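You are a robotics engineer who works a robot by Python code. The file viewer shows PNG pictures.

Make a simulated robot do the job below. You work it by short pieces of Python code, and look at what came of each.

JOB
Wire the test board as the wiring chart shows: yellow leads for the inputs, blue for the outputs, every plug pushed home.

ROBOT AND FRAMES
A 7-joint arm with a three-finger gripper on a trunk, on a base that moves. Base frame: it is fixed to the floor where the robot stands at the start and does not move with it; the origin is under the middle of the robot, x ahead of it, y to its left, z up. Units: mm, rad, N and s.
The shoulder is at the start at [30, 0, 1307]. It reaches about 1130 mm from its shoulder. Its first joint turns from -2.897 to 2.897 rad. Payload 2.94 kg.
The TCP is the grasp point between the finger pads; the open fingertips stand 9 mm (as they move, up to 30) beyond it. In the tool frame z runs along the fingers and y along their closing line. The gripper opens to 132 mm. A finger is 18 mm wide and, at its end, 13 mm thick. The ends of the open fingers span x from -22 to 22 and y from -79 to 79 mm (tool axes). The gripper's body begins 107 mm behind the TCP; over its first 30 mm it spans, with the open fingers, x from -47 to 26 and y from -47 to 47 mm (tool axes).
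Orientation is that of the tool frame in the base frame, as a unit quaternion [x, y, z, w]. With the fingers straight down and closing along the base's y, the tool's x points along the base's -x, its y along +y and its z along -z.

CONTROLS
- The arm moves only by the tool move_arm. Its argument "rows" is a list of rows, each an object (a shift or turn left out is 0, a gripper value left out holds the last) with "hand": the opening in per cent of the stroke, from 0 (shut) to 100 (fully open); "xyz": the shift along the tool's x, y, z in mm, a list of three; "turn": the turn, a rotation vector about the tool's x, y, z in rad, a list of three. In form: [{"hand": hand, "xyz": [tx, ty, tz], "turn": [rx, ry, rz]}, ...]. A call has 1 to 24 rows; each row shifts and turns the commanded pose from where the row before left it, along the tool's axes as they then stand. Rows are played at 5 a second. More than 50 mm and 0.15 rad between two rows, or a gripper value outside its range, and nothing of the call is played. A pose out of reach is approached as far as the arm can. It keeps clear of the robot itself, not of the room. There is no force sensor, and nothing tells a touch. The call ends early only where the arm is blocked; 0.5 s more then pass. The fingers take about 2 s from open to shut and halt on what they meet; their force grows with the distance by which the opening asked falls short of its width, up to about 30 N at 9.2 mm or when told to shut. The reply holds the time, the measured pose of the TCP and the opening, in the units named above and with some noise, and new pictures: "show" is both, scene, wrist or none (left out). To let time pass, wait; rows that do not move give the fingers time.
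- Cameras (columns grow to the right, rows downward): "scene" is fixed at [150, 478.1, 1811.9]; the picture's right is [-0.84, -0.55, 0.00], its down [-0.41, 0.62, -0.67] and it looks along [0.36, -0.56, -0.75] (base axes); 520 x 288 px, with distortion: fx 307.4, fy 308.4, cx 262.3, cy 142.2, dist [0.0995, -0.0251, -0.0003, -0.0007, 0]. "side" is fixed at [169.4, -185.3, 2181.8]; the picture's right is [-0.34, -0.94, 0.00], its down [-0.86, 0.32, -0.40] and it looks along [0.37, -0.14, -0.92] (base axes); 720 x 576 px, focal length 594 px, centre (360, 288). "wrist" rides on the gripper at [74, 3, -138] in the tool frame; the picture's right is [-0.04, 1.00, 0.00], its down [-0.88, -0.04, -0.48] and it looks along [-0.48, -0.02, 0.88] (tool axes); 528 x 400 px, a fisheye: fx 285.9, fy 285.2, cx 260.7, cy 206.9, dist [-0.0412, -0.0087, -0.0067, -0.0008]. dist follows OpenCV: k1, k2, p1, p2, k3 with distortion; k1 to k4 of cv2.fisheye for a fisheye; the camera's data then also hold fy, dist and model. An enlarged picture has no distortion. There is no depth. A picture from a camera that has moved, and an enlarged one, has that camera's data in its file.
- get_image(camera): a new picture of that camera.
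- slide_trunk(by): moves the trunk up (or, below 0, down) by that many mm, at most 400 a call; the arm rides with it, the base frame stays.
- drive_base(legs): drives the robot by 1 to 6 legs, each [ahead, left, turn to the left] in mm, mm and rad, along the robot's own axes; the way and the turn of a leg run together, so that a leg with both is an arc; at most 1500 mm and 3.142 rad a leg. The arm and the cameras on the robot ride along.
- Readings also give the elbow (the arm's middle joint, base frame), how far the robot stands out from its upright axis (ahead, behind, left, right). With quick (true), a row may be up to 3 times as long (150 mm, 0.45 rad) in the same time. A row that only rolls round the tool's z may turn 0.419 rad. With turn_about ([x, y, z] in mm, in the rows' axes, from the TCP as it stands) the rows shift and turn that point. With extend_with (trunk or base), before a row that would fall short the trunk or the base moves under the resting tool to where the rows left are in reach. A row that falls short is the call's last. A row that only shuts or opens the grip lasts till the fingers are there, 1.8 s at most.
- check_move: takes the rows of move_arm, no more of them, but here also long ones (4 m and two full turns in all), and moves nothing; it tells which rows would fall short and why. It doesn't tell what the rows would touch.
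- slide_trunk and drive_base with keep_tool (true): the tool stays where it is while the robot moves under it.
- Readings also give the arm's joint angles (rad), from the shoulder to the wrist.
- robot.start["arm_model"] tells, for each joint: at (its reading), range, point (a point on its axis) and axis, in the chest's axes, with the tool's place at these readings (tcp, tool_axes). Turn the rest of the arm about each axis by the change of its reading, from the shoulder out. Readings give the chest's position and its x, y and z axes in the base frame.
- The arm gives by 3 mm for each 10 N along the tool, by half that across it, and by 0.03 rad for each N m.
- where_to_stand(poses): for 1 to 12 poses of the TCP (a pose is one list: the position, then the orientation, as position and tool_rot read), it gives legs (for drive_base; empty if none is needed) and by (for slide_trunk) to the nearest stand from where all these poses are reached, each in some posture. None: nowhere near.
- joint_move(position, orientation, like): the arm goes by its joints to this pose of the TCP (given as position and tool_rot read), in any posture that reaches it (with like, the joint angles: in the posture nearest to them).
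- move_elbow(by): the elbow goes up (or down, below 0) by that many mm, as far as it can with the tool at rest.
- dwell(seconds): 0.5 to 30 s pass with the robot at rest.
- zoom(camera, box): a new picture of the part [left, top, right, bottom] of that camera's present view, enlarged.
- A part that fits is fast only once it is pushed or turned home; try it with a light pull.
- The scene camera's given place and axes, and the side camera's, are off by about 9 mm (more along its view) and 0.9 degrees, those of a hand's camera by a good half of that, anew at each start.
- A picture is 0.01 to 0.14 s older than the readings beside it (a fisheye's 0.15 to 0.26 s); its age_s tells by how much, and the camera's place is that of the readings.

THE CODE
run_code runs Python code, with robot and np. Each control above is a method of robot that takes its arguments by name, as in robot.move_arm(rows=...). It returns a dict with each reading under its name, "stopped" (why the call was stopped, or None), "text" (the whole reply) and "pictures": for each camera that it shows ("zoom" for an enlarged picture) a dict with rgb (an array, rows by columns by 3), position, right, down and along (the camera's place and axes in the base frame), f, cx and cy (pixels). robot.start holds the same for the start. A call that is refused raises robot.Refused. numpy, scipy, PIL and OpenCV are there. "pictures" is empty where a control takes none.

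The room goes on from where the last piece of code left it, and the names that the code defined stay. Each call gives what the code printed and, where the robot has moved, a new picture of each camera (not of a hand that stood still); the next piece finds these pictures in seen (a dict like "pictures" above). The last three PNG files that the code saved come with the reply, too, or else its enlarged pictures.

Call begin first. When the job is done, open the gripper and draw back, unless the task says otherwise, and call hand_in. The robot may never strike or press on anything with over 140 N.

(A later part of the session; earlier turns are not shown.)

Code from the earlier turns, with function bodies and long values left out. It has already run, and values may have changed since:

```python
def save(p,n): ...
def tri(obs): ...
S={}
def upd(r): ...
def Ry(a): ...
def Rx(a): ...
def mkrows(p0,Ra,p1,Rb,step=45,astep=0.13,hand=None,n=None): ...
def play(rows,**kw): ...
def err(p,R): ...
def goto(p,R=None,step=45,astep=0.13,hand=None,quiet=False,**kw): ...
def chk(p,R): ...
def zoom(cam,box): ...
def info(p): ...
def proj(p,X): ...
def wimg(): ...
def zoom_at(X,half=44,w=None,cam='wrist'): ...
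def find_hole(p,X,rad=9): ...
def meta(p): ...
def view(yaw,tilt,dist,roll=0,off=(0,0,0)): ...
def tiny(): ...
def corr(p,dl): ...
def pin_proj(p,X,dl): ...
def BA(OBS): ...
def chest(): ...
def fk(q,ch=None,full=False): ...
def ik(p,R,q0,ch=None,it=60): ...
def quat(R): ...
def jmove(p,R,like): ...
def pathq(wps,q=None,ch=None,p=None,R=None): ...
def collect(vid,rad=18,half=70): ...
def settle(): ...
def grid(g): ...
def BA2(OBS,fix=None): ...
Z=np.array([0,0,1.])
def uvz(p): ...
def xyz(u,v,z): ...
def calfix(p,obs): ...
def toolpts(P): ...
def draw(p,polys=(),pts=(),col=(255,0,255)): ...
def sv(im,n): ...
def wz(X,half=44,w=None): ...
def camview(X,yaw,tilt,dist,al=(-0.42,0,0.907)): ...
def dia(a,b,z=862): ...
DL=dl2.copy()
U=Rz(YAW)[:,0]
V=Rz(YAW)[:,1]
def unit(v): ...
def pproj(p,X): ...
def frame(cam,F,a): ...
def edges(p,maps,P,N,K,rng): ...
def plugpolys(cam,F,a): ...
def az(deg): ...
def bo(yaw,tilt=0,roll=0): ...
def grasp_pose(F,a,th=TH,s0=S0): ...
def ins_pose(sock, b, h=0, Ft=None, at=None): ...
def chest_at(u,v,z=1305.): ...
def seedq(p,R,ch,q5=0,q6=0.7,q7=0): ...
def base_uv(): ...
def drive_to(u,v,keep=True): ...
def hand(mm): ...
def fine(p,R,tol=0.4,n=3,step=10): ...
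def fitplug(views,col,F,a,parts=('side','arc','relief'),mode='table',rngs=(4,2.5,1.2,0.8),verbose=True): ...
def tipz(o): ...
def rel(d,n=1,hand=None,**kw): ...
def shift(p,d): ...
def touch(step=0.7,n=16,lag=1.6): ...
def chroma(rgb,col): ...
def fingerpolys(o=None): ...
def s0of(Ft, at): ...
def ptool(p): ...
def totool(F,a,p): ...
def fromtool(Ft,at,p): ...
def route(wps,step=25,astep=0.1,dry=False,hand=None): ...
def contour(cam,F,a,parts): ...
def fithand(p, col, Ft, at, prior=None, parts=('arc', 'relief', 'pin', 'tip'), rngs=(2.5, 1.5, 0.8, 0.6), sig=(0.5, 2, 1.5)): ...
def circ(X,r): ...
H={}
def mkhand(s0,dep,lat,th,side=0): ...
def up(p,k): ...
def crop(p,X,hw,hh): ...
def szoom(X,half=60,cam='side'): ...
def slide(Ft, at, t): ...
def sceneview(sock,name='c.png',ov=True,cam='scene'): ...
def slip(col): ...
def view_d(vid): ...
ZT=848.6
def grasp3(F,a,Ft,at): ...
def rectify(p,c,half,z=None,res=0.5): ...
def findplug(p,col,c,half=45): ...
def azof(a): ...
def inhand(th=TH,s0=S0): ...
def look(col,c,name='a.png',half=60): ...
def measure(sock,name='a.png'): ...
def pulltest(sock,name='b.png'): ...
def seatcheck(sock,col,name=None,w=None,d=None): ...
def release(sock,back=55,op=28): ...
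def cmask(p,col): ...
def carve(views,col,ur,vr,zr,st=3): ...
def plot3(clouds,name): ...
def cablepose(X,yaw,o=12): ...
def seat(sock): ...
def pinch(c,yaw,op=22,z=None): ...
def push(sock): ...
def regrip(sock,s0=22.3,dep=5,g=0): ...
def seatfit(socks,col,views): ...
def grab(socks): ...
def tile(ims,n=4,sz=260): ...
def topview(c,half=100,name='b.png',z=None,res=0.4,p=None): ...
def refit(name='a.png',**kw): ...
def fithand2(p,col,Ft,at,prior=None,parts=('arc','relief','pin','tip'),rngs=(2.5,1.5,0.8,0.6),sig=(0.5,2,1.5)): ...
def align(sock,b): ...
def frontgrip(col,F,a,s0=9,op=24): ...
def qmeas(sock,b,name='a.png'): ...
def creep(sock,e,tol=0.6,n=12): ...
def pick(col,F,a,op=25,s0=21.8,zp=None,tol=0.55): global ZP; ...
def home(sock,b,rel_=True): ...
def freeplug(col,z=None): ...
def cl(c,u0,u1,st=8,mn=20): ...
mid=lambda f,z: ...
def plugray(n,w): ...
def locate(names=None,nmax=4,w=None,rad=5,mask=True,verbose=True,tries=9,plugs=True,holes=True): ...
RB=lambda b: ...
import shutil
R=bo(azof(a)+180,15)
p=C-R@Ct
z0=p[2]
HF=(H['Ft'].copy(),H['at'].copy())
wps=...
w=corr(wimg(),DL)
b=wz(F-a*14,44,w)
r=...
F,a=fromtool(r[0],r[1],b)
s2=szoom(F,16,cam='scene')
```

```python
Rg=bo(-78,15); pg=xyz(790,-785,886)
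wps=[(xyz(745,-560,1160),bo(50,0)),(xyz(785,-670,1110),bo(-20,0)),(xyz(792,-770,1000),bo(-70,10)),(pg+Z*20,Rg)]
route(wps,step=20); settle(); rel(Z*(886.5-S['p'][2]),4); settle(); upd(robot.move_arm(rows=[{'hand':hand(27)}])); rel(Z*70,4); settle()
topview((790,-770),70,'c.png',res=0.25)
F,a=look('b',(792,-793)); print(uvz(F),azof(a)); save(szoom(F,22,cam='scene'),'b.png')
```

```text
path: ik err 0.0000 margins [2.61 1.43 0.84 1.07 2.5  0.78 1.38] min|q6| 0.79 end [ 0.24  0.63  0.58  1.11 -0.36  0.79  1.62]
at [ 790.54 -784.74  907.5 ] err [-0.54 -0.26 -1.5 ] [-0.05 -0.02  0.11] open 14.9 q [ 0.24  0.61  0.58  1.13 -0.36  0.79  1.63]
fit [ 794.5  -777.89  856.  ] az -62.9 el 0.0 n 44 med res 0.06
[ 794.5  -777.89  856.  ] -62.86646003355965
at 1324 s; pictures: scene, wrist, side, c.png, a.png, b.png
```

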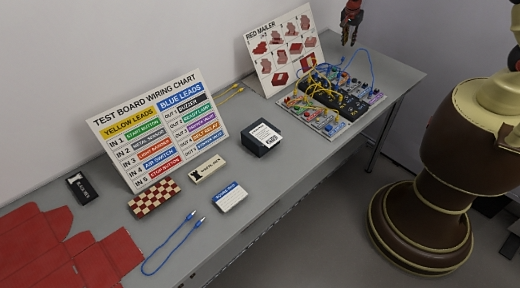

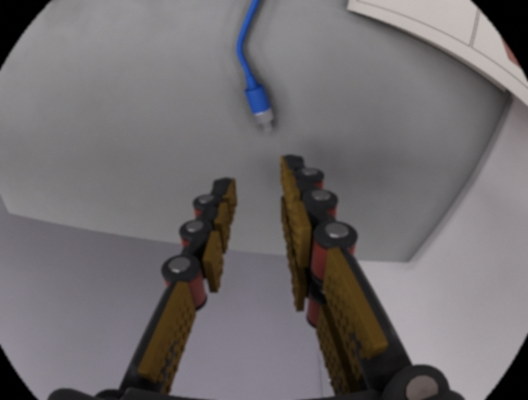

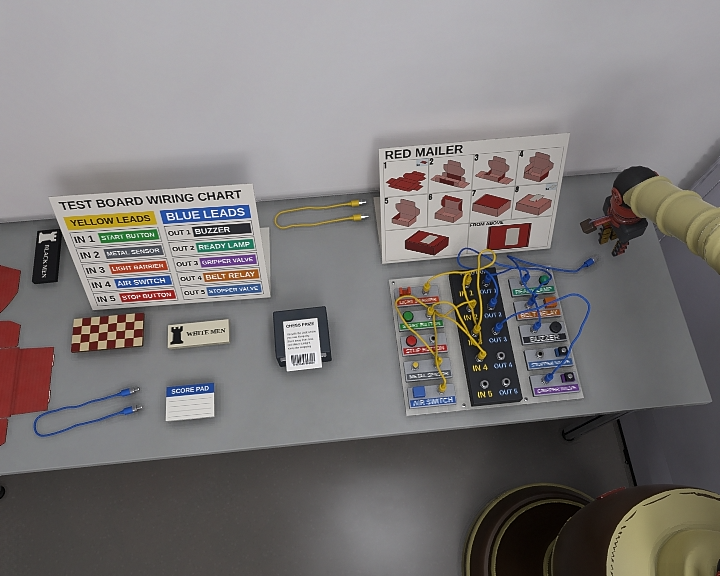

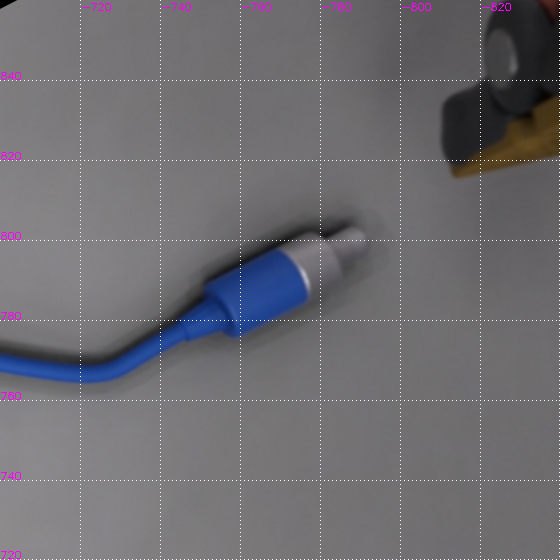

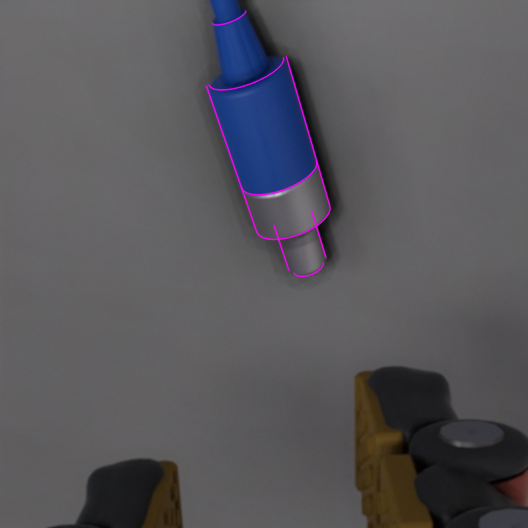

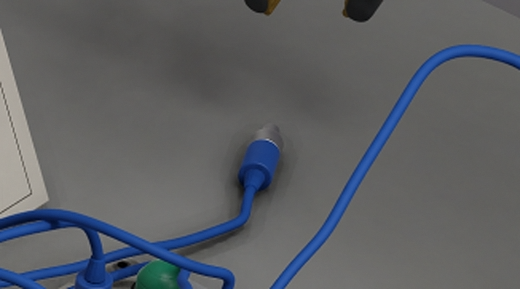

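```python
pick('b',F,a); HF=(H['Ft'].copy(),H['at'].copy()); save(szoom(xyz(750,-580,920),75,cam='side'),'c.png')
```

```text
path: ik err 0.0000 margins [2.64 1.5  1.03 1.13 2.49 1.21 1.46] min|q6| 0.70 end [ 0.19  0.55  0.61  1.21 -0.37  0.7   1.44]
at [ 779.3  -751.69  916.2 ] err [-0.16  0.48 -2.59] [ 0.22 -0.05 -0.06] open 25.2 q [ 0.19  0.53  0.61  1.22 -0.38  0.7   1.44]
before closing [22.83  1.9  -1.28] z 883.8
before closing [22.78  1.9  -0.58] z 884.7
before closing [22.29  1.9  -0.74] z 884.4
hand: s0,depth,lat [22.33  3.49 -0.41] theta 15.3 side 0.3 score 0.69 open 14.8
at 1336 s; pictures: scene, wrist, side, a.png, b.png, c.png
```

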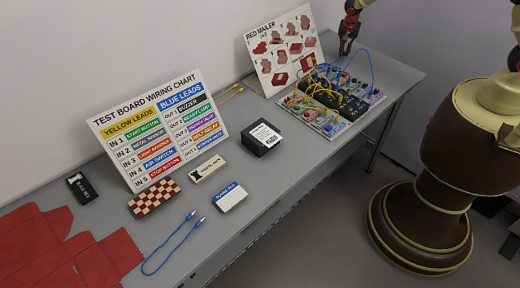

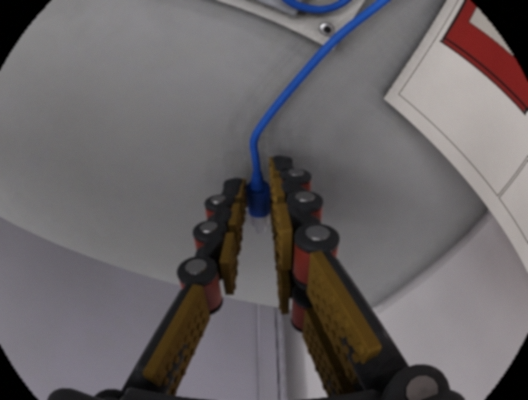

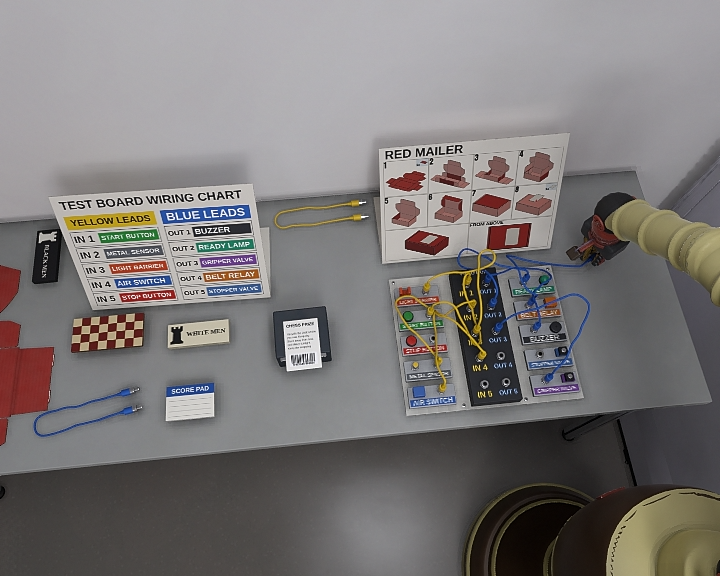

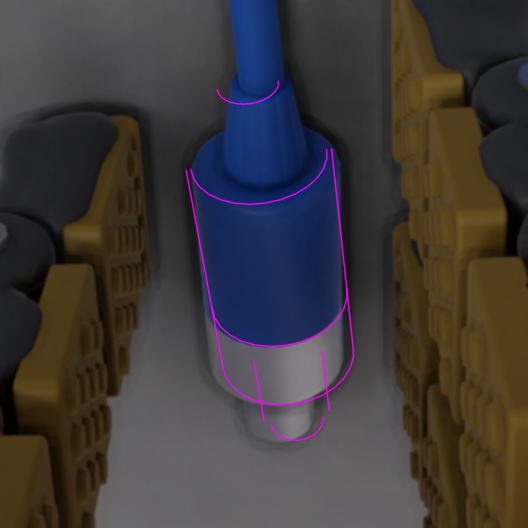

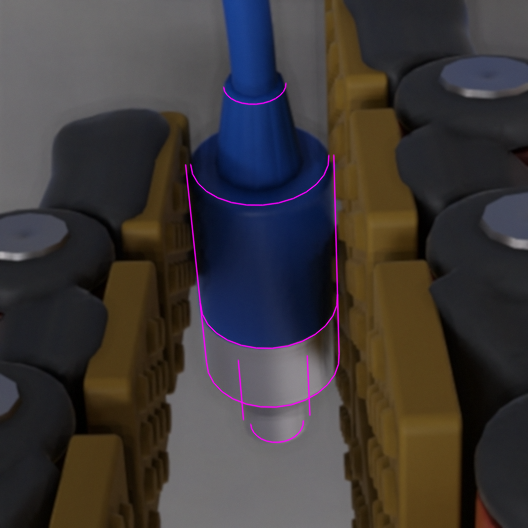

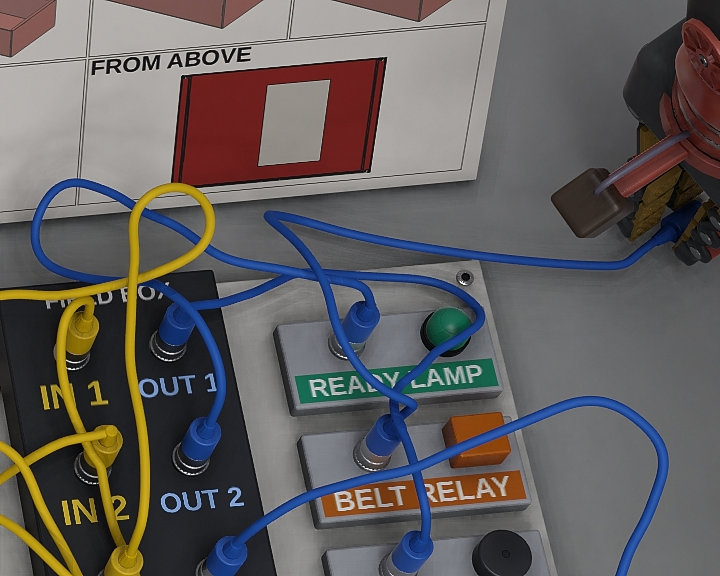

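```python
wps=[(xyz(785,-730,1000),bo(-60,10)),(xyz(785,-660,1110),bo(-15,0)),(xyz(745,-560,1160),bo(50,0)),(xyz(680,-510,1160),bo(100,-10))]
route(wps,step=20); drive_to(-90,-760); settle()
p1,R1=ins_pose('out4',-3,60,H['Ft'],H['at'])
wps=[(xyz(610,-490,1130),bo(140,-45)),(xyz(550,-485,1070),bo(168,-68)),(p1+Z*15,R1),(p1,R1)]
Q=route(wps+[(p1-Z*60,R1)],dry=True); save(szoom(xyz(700,-560,1000),70,cam='scene'),'a.png')
```

```text
path: ik err 0.0001 margins [2.67 1.55 0.82 1.09 2.58 0.79 1.68] min|q6| 0.77 end [-0.17  0.3   0.4   1.29 -0.18  1.2  -1.25]
at [ 678.25 -507.3  1157.9 ] err [ 1.75 -2.7   2.1 ] [ 0.46 -0.24 -0.26] open 14.8 q [-0.18  0.29  0.4   1.3  -0.19  1.2  -1.25]
base [ -88.31 -757.11] tool [ 676.1  -509.39 1158.7 ] [-0.12  0.76  0.19  0.79 -0.18  1.44 -1.35]
path: ik err 0.0000 margins [2.4  1.33 0.45 0.8  0.52 0.62 1.62] min|q6| 0.86 end [-0.43  0.28  1.21  1.4  -2.34  1.13 -0.18]
at 1348 s; pictures: scene, wrist, side, a.png
```

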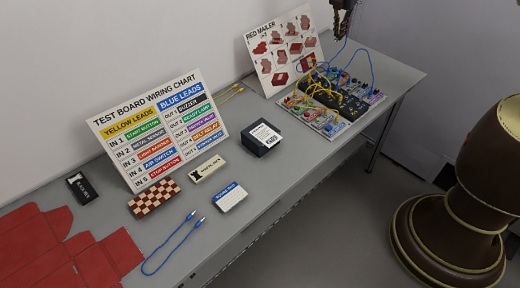

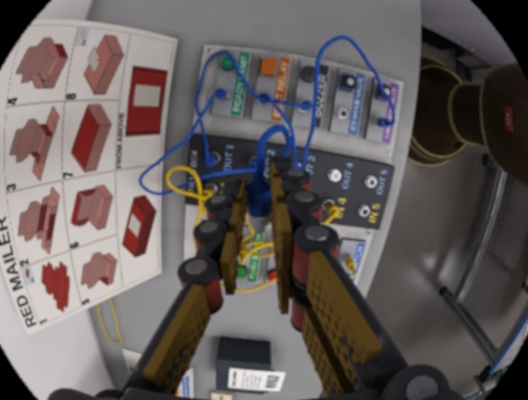

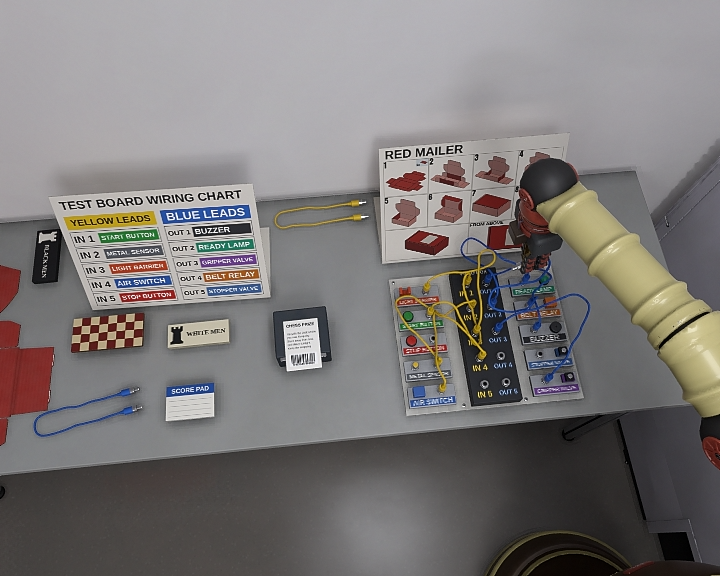

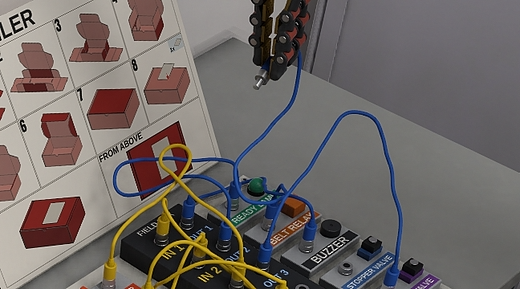

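```python
route(wps,step=20); settle(); refit('a.png')
save(szoom(xyz(640,-540,950),60,cam='scene'),'b.png'); save(szoom(xyz(640,-540,950),110,cam='side'),'c.png')
```

```text
path: ik err 0.0000 margins [2.4  1.33 0.5  0.8  0.55 0.62 1.62] min|q6| 0.86 end [-0.43  0.14  1.16  1.51 -2.32  1.07 -0.24]
at [ 537.77 -488.13  988.5 ] err [-0.47  0.61 -0.85] [-0.1   0.27  0.12] open 14.8 q [-0.43  0.15  1.16  1.51 -2.32  1.08 -0.23]
hand: s0,depth,lat [22.07  3.5   0.18] theta 14.9 side 0.1 score 1.25 open 14.8
at 1354 s; pictures: scene, wrist, side, a.png, b.png, c.png
```

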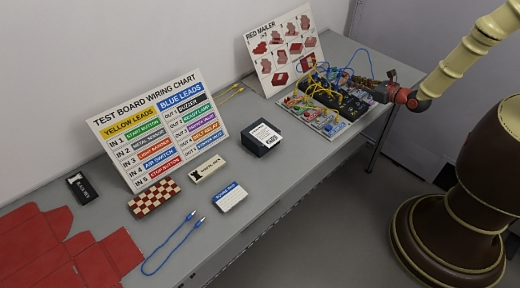

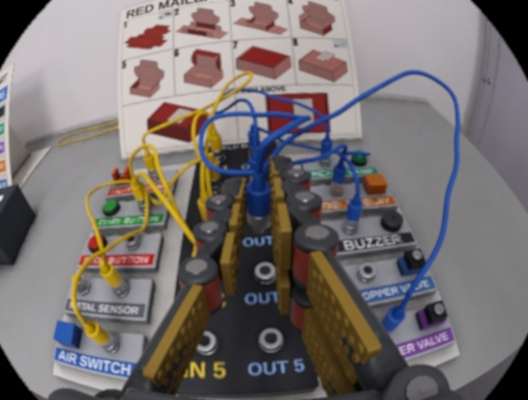

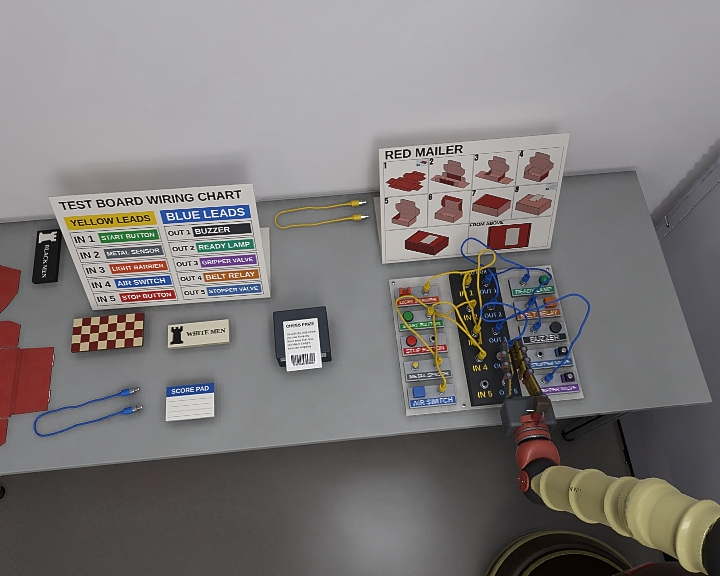

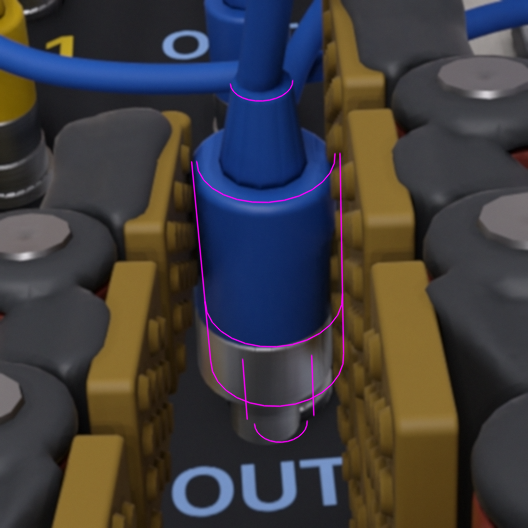

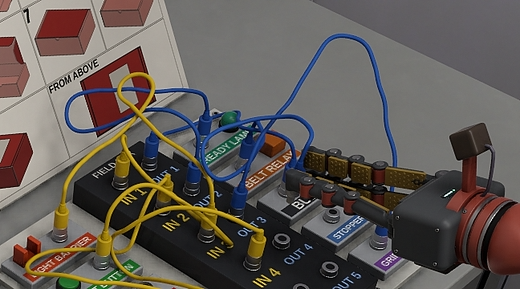

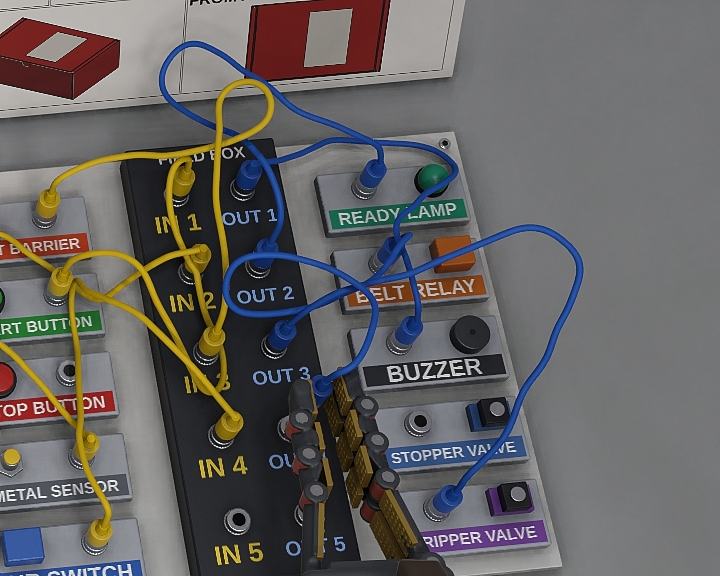

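```python
H['Ft'],H['at']=mkhand(22.1,3.5,-0.45,15.1,-1.2)
p2,R2=ins_pose('out4',-3,36,H['Ft'],H['at']); goto(p2,R2,step=8,quiet=True); settle()
w=corr(wimg(),DL); F,a=fromtool(H['Ft'],H['at'],w); b=wz(F-a*14,44,w); F,a=fromtool(H['Ft'],H['at'],b); sv(draw(b,plugpolys(b['position'],F,a)),'a.png')
refit('b.png')
```

```text
hand: s0,depth,lat [22.05  3.5  -0.68] theta 14.6 side -0.9 score 0.66 open 14.8
at 1355 s; pictures: scene, wrist, side, a.png, b.png
```

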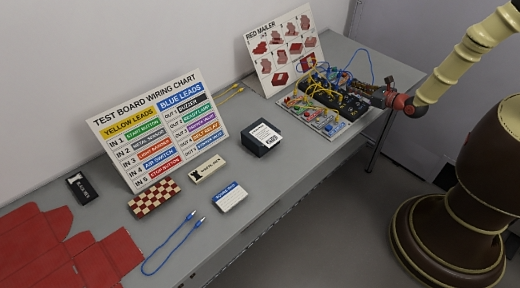

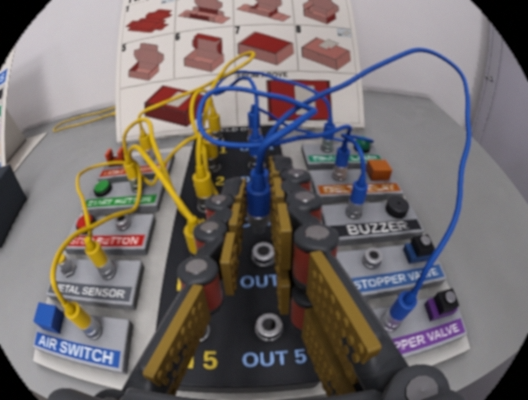

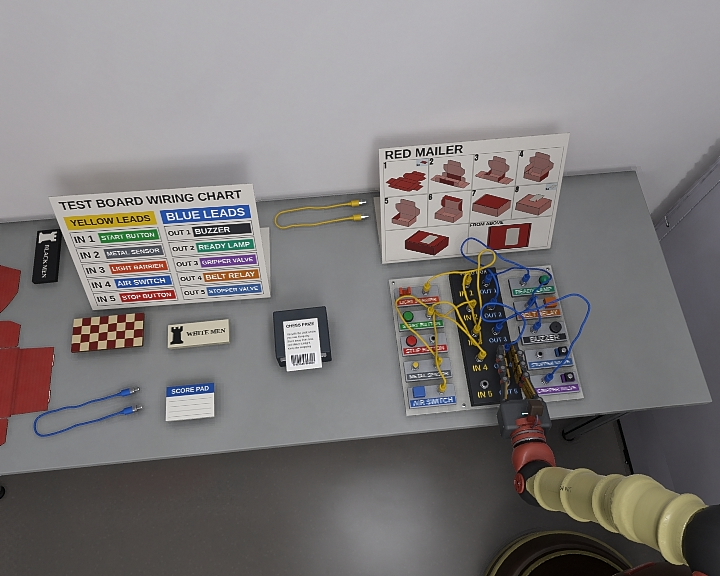

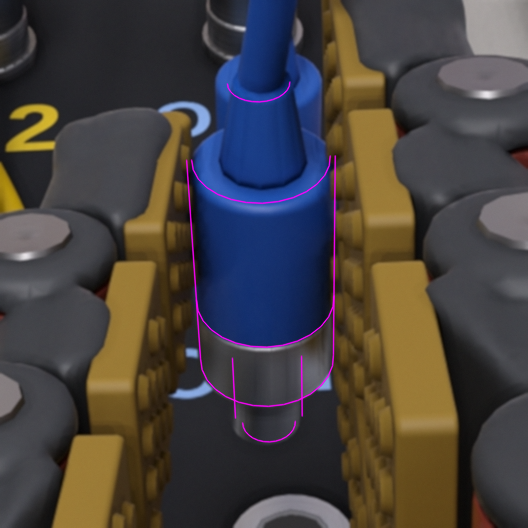

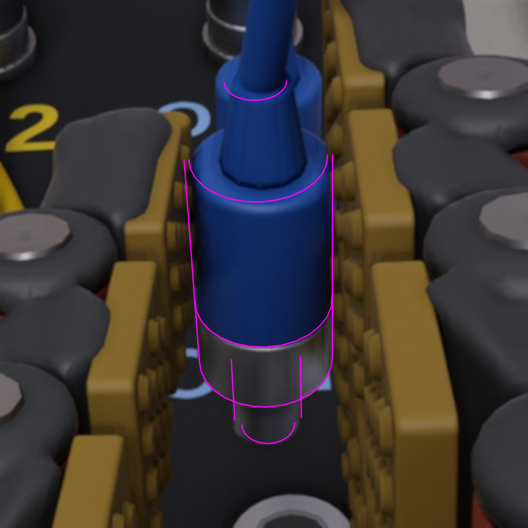

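```python
H['Ft'],H['at']=mkhand(22.05,3.5,-0.45,15.0,-1.6)
e=align('out4',-3); shutil.copy('a.png','b.png')
if H['ok']: print(home('out4',-3))
```

```text
tip-socket [-0.3   0.28  8.61] axis [-0. -0. -1.] corr [ 0.37  0.99 -0.48] ['stopper', 'stop', 'air', 'gripper', 0.29] slip 0.14 open 14.8
  tip-socket [-0.62  0.72  4.05] axis [-0. -0. -1.] corr [-1.21  0.95 -1.09] ['stopper', 'stop', 'air', 'gripper', 0.21] slip 0.16 open 14.8
  tip-socket [ 0.56 -0.31  2.24] axis [-0.   -0.01 -1.  ] corr [-0.96 -0.23 -0.5 ] ['stopper', 'stop', 'air', 'gripper', 0.18] slip 0.16 open 14.8
  tip-socket [0.61 0.32 0.97] axis [ 0. -0. -1.] corr [-1.97  1.09 -0.76] ['stopper', 'stop', 'air', 'gripper', 0.28] slip 0.12 open 14.8
  tip-socket [ 0.71 -0.5   0.19] axis [-0. -0. -1.] corr [-0.22  2.3  -0.99] ['stopper', 'stop', 'air', 'in4', 0.49] slip 0.16 open 14.8
  tip-socket [ 0.11 -0.44  2.39] axis [-0. -0. -1.] corr [-1.18  0.65 -0.08] ['stopper', 'stop', 'air', 'in4', 0.56] slip 0.16 open 14.8
  tip-socket [-0.47 -0.12  0.57] axis [-0. -0. -1.] corr [-1.04  1.83  0.66] ['stopper', 'stop', 'air', 'gripper', 0.18] slip 0.12 open 14.8
centred
cmd -3.5 depth -2.46 fwd -0.28 side -0.11 tilt 0.31 slip 0.08 open 14.8 ['stopper', 'stop', 'air', 'in4', 0.57]
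cmd -11.0 depth -6.27 fwd -0.16 side -0.34 tilt 0.45 slip 0.08 open 14.8 ['stopper', 'stop', 'air', 0.24]
cmd -16.0 depth -11.00 fwd -0.15 side -0.05 tilt 0.65 slip 0.08 open 14.8 ['stopper', 'stop', 'air', 'in4', 0.47]
out4 collar gap -0.35 ['out5', 'stop', 'stopper', 'air', 0.15]
True
at 1371 s; pictures: scene, wrist, side, b.png, a.png, c.png
```

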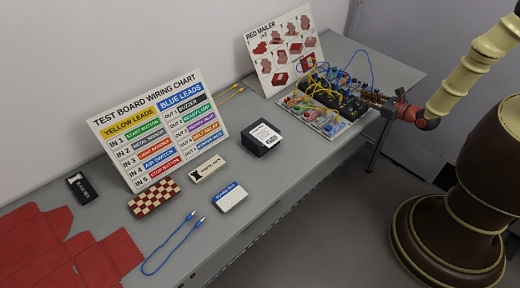

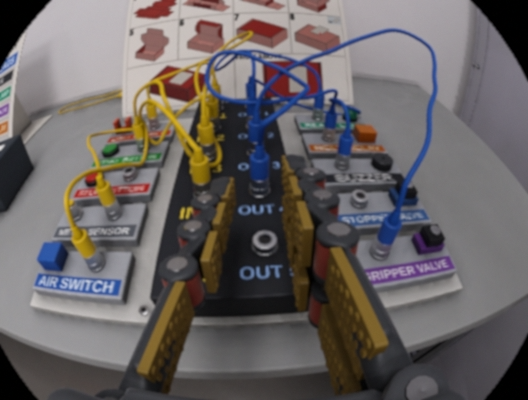

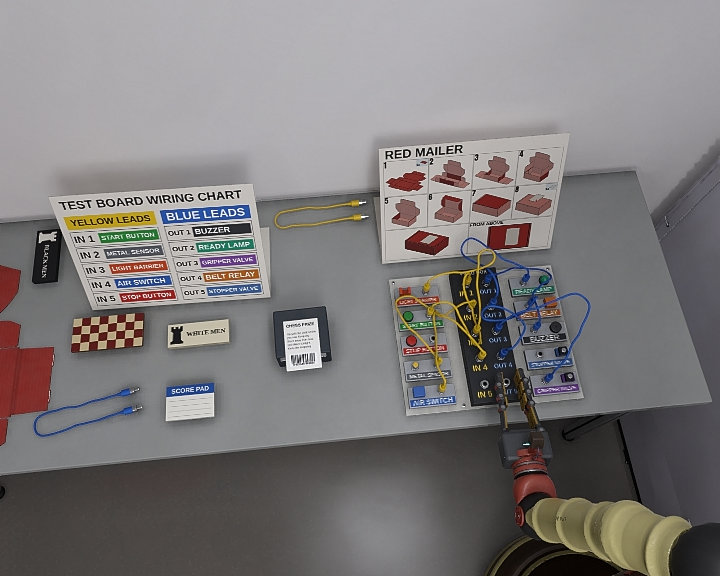

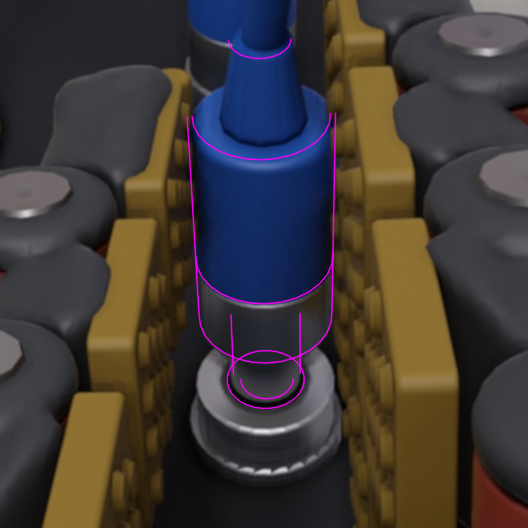

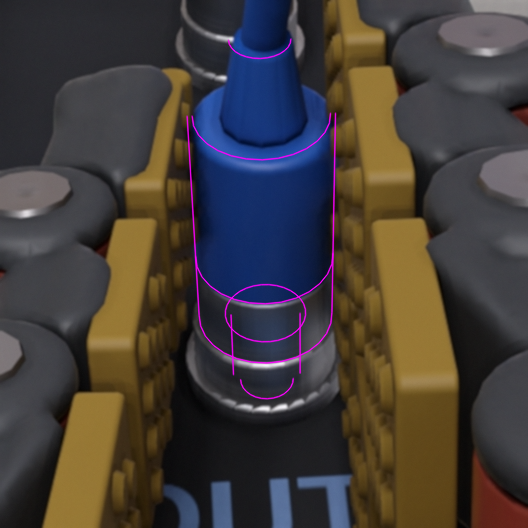

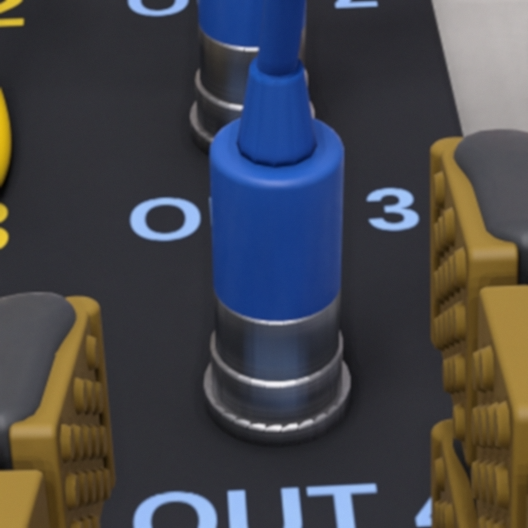

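```python
route([(S['p']+Z*50-U*25,S['R']),(xyz(455,-480,1150),bo(168,-65)),(xyz(540,-420,1200),bo(110,-25)),(xyz(620,-350,1200),bo(20,0))])
drive_to(95,-170); settle()
route([(xyz(760,-170,1150),bo(-50,0)),(xyz(900,-140,1060),bo(-88,8)),(xyz(965,-165,980),bo(-88,12))],hand=hand(25)); settle()
topview((960,-170),90,'b.png',res=0.3)
F,a=look('y',(970,-208)); print(uvz(F),azof(a))
```

```text
path: ik err 0.0001 margins [2.26 1.24 0.47 0.61 0.67 0.4  1.82] min|q6| 0.92 end [-0.28  0.82  0.15  0.64  0.    1.53  0.18]
at [ 621.22 -348.12 1200.3 ] err [-1.22 -1.88 -0.3 ] [ 0.01 -0.11 -0.14] open 28.4 q [-0.28  0.81  0.14  0.66  0.    1.52  0.18]
base [  94.66 -164.01] tool [ 627.61 -343.2  1200.5 ] [ 0.61  0.    0.47  1.53  0.    1.15 -0.72]
path: ik err 0.0001 margins [2.27 0.94 0.63 0.51 2.65 0.71 1.34] min|q6| 1.12 end [ 0.2   1.12  0.18  0.55 -0.22  1.3   1.65]
at [ 964.3  -163.75  981.6 ] err [ 0.7  -1.25 -1.6 ] [-0.04 -0.42  0.11] open 25.4 q [ 0.2   1.09  0.19  0.59 -0.22  1.29  1.66]
fit [ 969.11 -225.63  856.  ] az -88.6 el 0.0 n 44 med res 0.06
[ 969.11 -225.63  856.  ] -88.59621200740402
at 1401 s; pictures: scene, wrist, side, b.png, a.png
```

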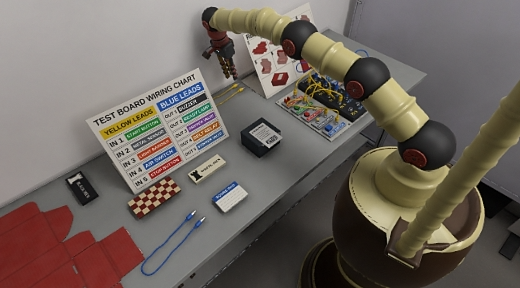

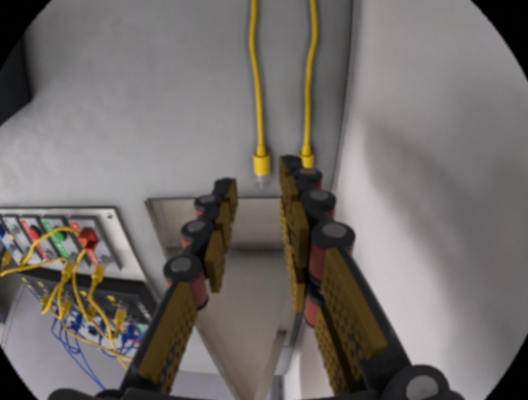

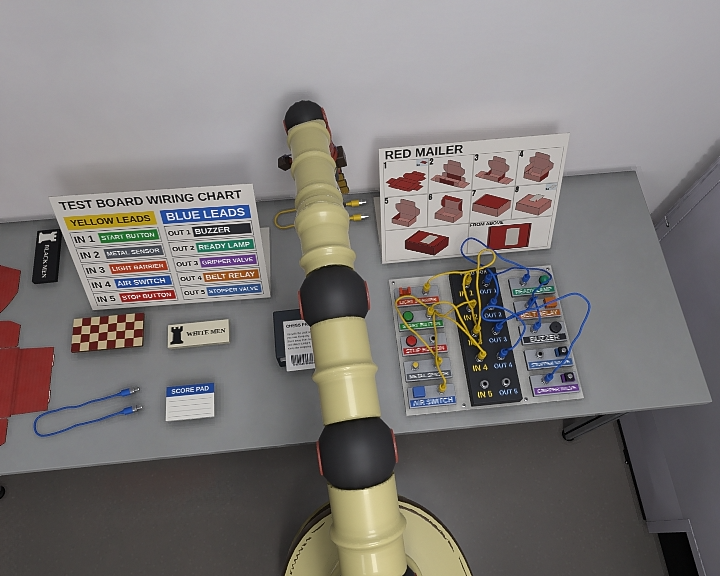

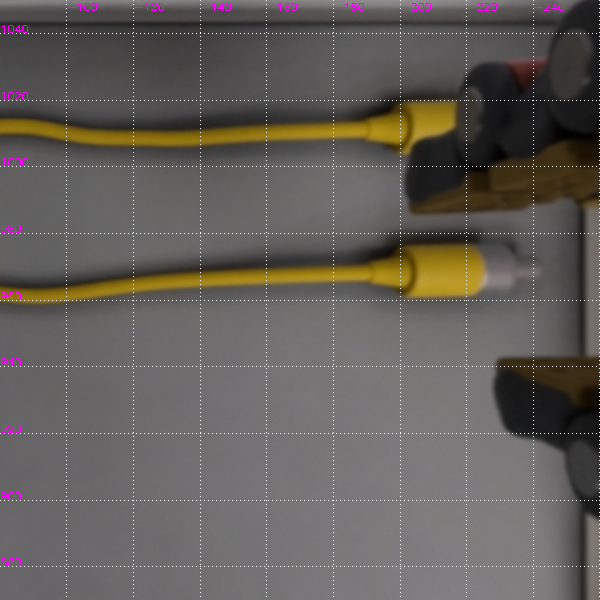

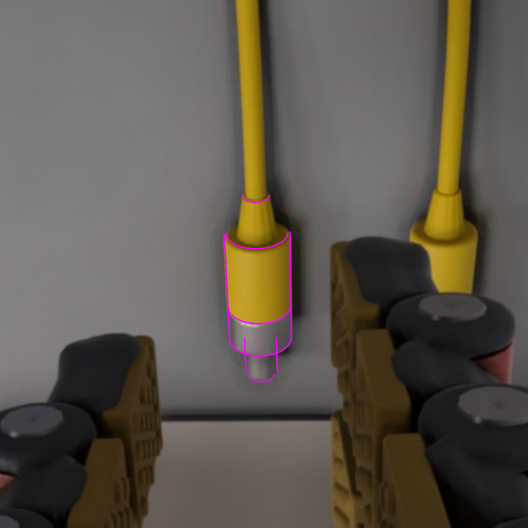

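```python
pick('y',F,a); HF=(H['Ft'].copy(),H['at'].copy())
wps=[(xyz(930,-160,1010),bo(-88,12)),(xyz(850,-130,1190),bo(-88,5)),(xyz(760,-150,1360),bo(-88,0))]
route(wps,step=20); settle(); save(szoom(xyz(780,-170,1050),110,cam='scene'),'c.png')
```

```text
path: ik err 0.0000 margins [2.64 0.88 0.65 0.52 2.58 0.75 1.32] min|q6| 1.22 end [ 0.22  1.18  0.21  0.55 -0.28  1.22  1.68]
at [ 967.31 -193.62  911.9 ] err [-0.46 -1.31  1.71] [ 0.07  0.32 -0.37] open 25.4 q [ 0.22  1.15  0.22  0.58 -0.28  1.19  1.69]
before closing [21.32  1.9  -1.15] z 883.7
hand: s0,depth,lat [21.39  3.49 -0.39] theta 15.1 side -0.4 score 0.61 open 14.9
path: ik err 0.0000 margins [2.61 1.   0.66 0.61 2.6  0.43 1.32] min|q6| 1.20 end [0.25 0.31 0.21 1.04 0.   1.58 1.54]
at [ 758.23 -149.09 1360.3 ] err [ 1.77 -0.91 -0.3 ] [ 0.39 -0.12  0.16] open 14.9 q [ 0.24  0.31  0.2   1.05 -0.01  1.58  1.55]
at 1418 s; pictures: scene, wrist, side, a.png, b.png, c.png
```

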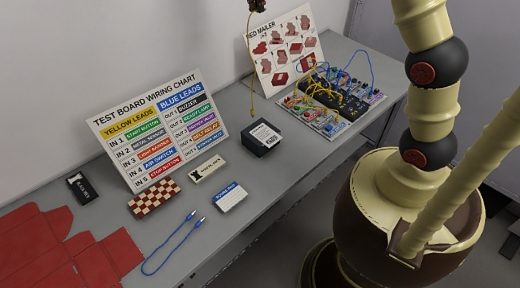

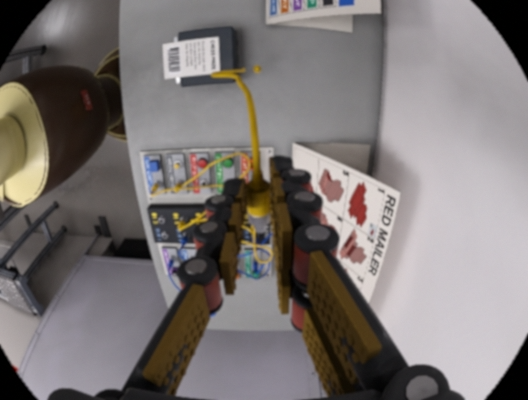

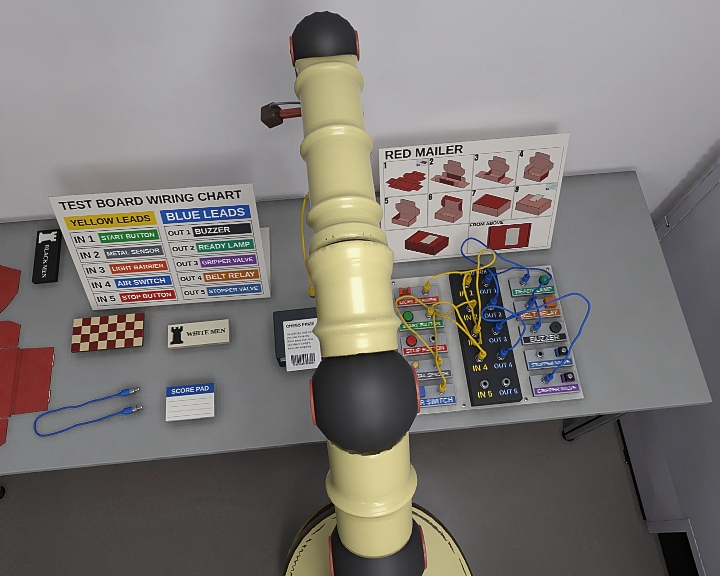

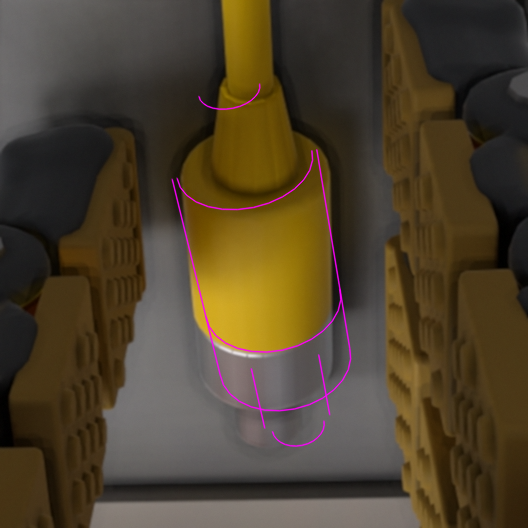

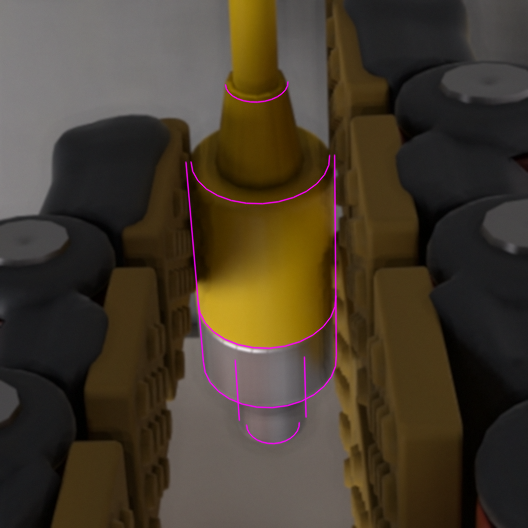

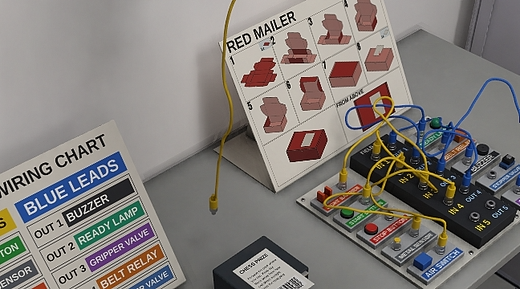

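```python
R1=ins_pose('in5',28,45,H['Ft'],H['at'])[1]
route([(xyz(720,-190,1360),bo(-110,-35)),(xyz(690,-220,1330),R1)],astep=0.08); drive_to(-80,-230); upd(robot.dwell(seconds=1.5)); va,vb=freeplug('y')
```

```text
path: ik err 0.0000 margins [2.09 1.08 0.66 0.66 1.17 0.45 1.45] min|q6| 0.96 end [ 0.77 -0.38  0.68  1.9   1.69  0.96  0.98]
at [ 693.45 -218.47 1329.6 ] err [-3.45 -1.53  0.4 ] [-0.24  0.08 -0.06] open 14.9 q [ 0.75 -0.38  0.68  1.9   1.7   0.95  0.98]
base [ -79.38 -230.78] tool [ 691.13 -218.23 1329.4 ] [ 0.48 -0.04  0.63  1.54  1.83  0.72  1.  ]
at 1432 s; pictures: scene, wrist, side, a.png, b.png
```

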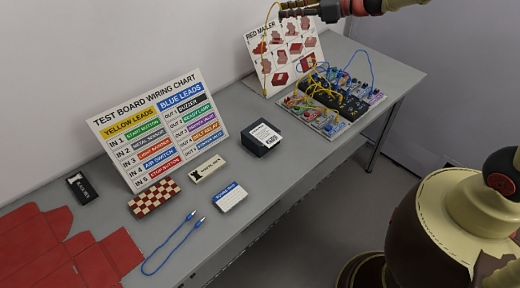

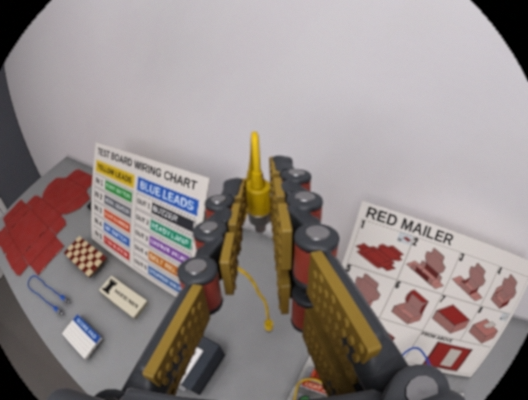

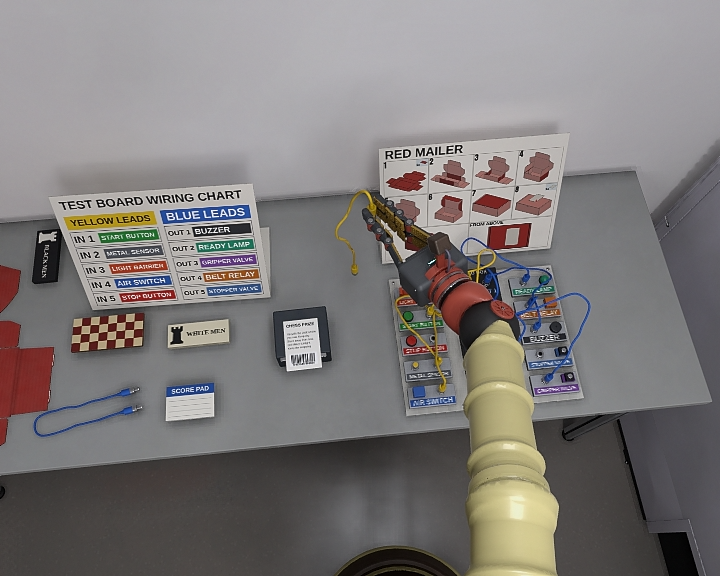

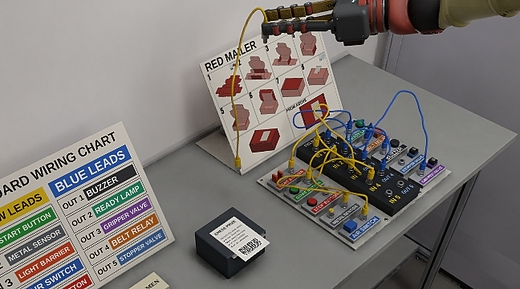

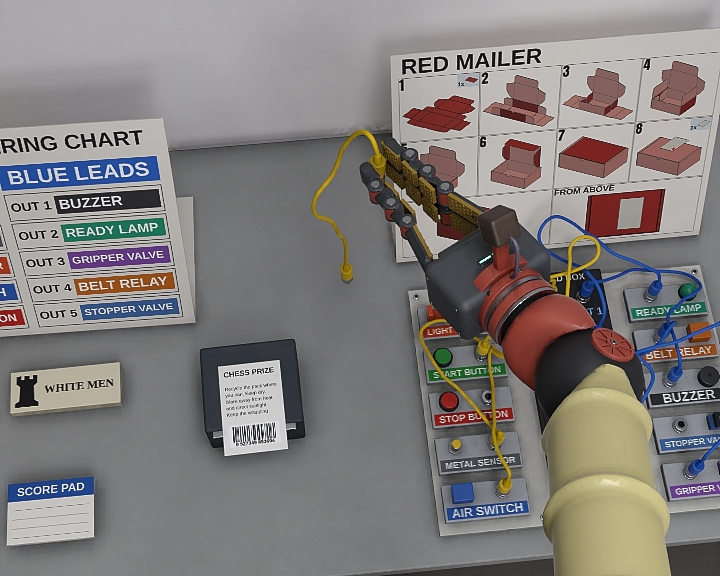

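```python
X,r_=tri([(va,(237,163)),(vb,(347,274))]); off=X-S['p']; print(uvz(X),r_,uvz(off))
p1,R1=ins_pose('in5',28,55,H['Ft'],H['at'])
land=xyz(800,-160,ZT+22)-off; L=uvz(land); print(L,uvz(p1))
route([(land+Z*50,R1)],step=15); upd(robot.dwell(seconds=1.0))
route([(land,R1),(xyz(L[0]-80,L[1]-30,L[2]-45),R1),(xyz(570,-270,1100),R1),(xyz(520,-300,1030),R1)],step=12); settle()
save(szoom(xyz(650,-260,900),150,cam='side'),'a.png'); save(szoom(xyz(650,-260,930),80,cam='scene'),'b.png')
```

```text
[ 767.58 -180.94  975.54] [1.5510156961317068, 1.5510156961317088] [  76.72   36.64 -353.56]
[ 723.28 -196.64 1224.16] [ 479.67 -453.09  981.61]
path: ik err 0.0000 margins [2.4  1.47 0.96 1.07 0.9  1.3  2.07] min|q6| 0.70 end [0.43 0.05 0.7  1.45 1.96 0.7  0.87]
at [ 723.98 -195.59 1275.5 ] err [-0.71 -1.04 -1.34] [-0.33  0.07 -0.13] open 14.9 q [0.43 0.05 0.7  1.46 1.97 0.7  0.87]
path: ik err 0.0001 margins [2.08 1.41 0.53 0.88 0.77 0.85 2.26] min|q6| 0.74 end [0.79 0.02 1.13 1.68 2.03 1.15 0.29]
at [ 517.85 -302.76 1031.2 ] err [ 2.15  2.76 -1.2 ] [ 0.31 -0.27  0.04] open 14.9 q [0.79 0.   1.11 1.7  2.02 1.15 0.29]
at 1444 s; pictures: scene, wrist, side, a.png, b.png
```

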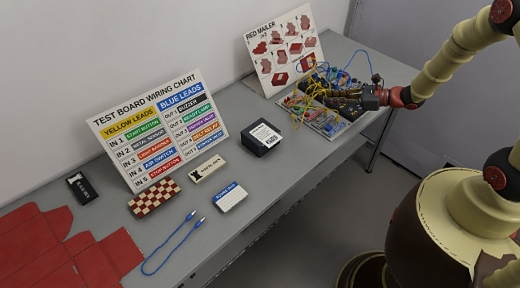

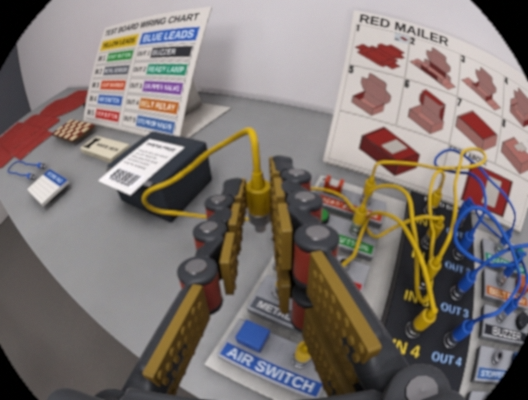

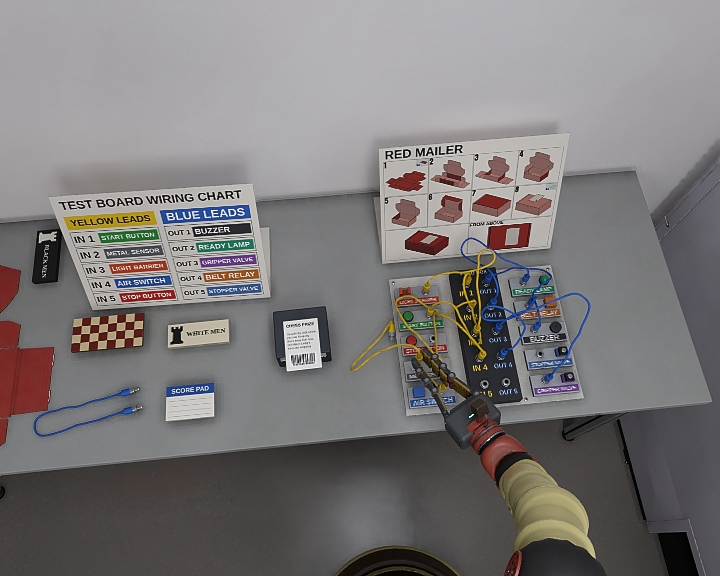

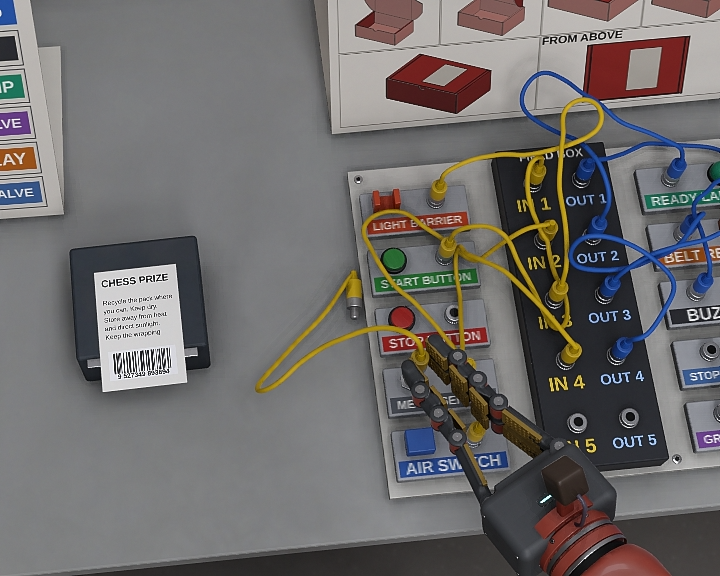

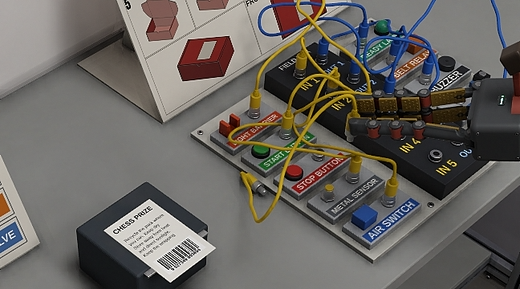

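```python
route([(xyz(620,-270,1200),R1),(xyz(700,-230,1300),R1)],step=15); upd(robot.dwell(seconds=1.5)); va,vb=freeplug('y')
```

```text
path: ik err 0.0000 margins [2.11 1.39 0.59 0.86 0.84 0.9  2.06] min|q6| 0.74 end [0.5  0.   0.67 1.5  1.87 0.74 0.94]
at [ 700.01 -229.29 1298.4 ] err [-0.01 -0.71  1.6 ] [ 0.03 -0.05 -0.01] open 14.9 q [ 0.5  -0.    0.66  1.52  1.87  0.74  0.94]
at 1452 s; pictures: scene, wrist, side, a.png, b.png
```

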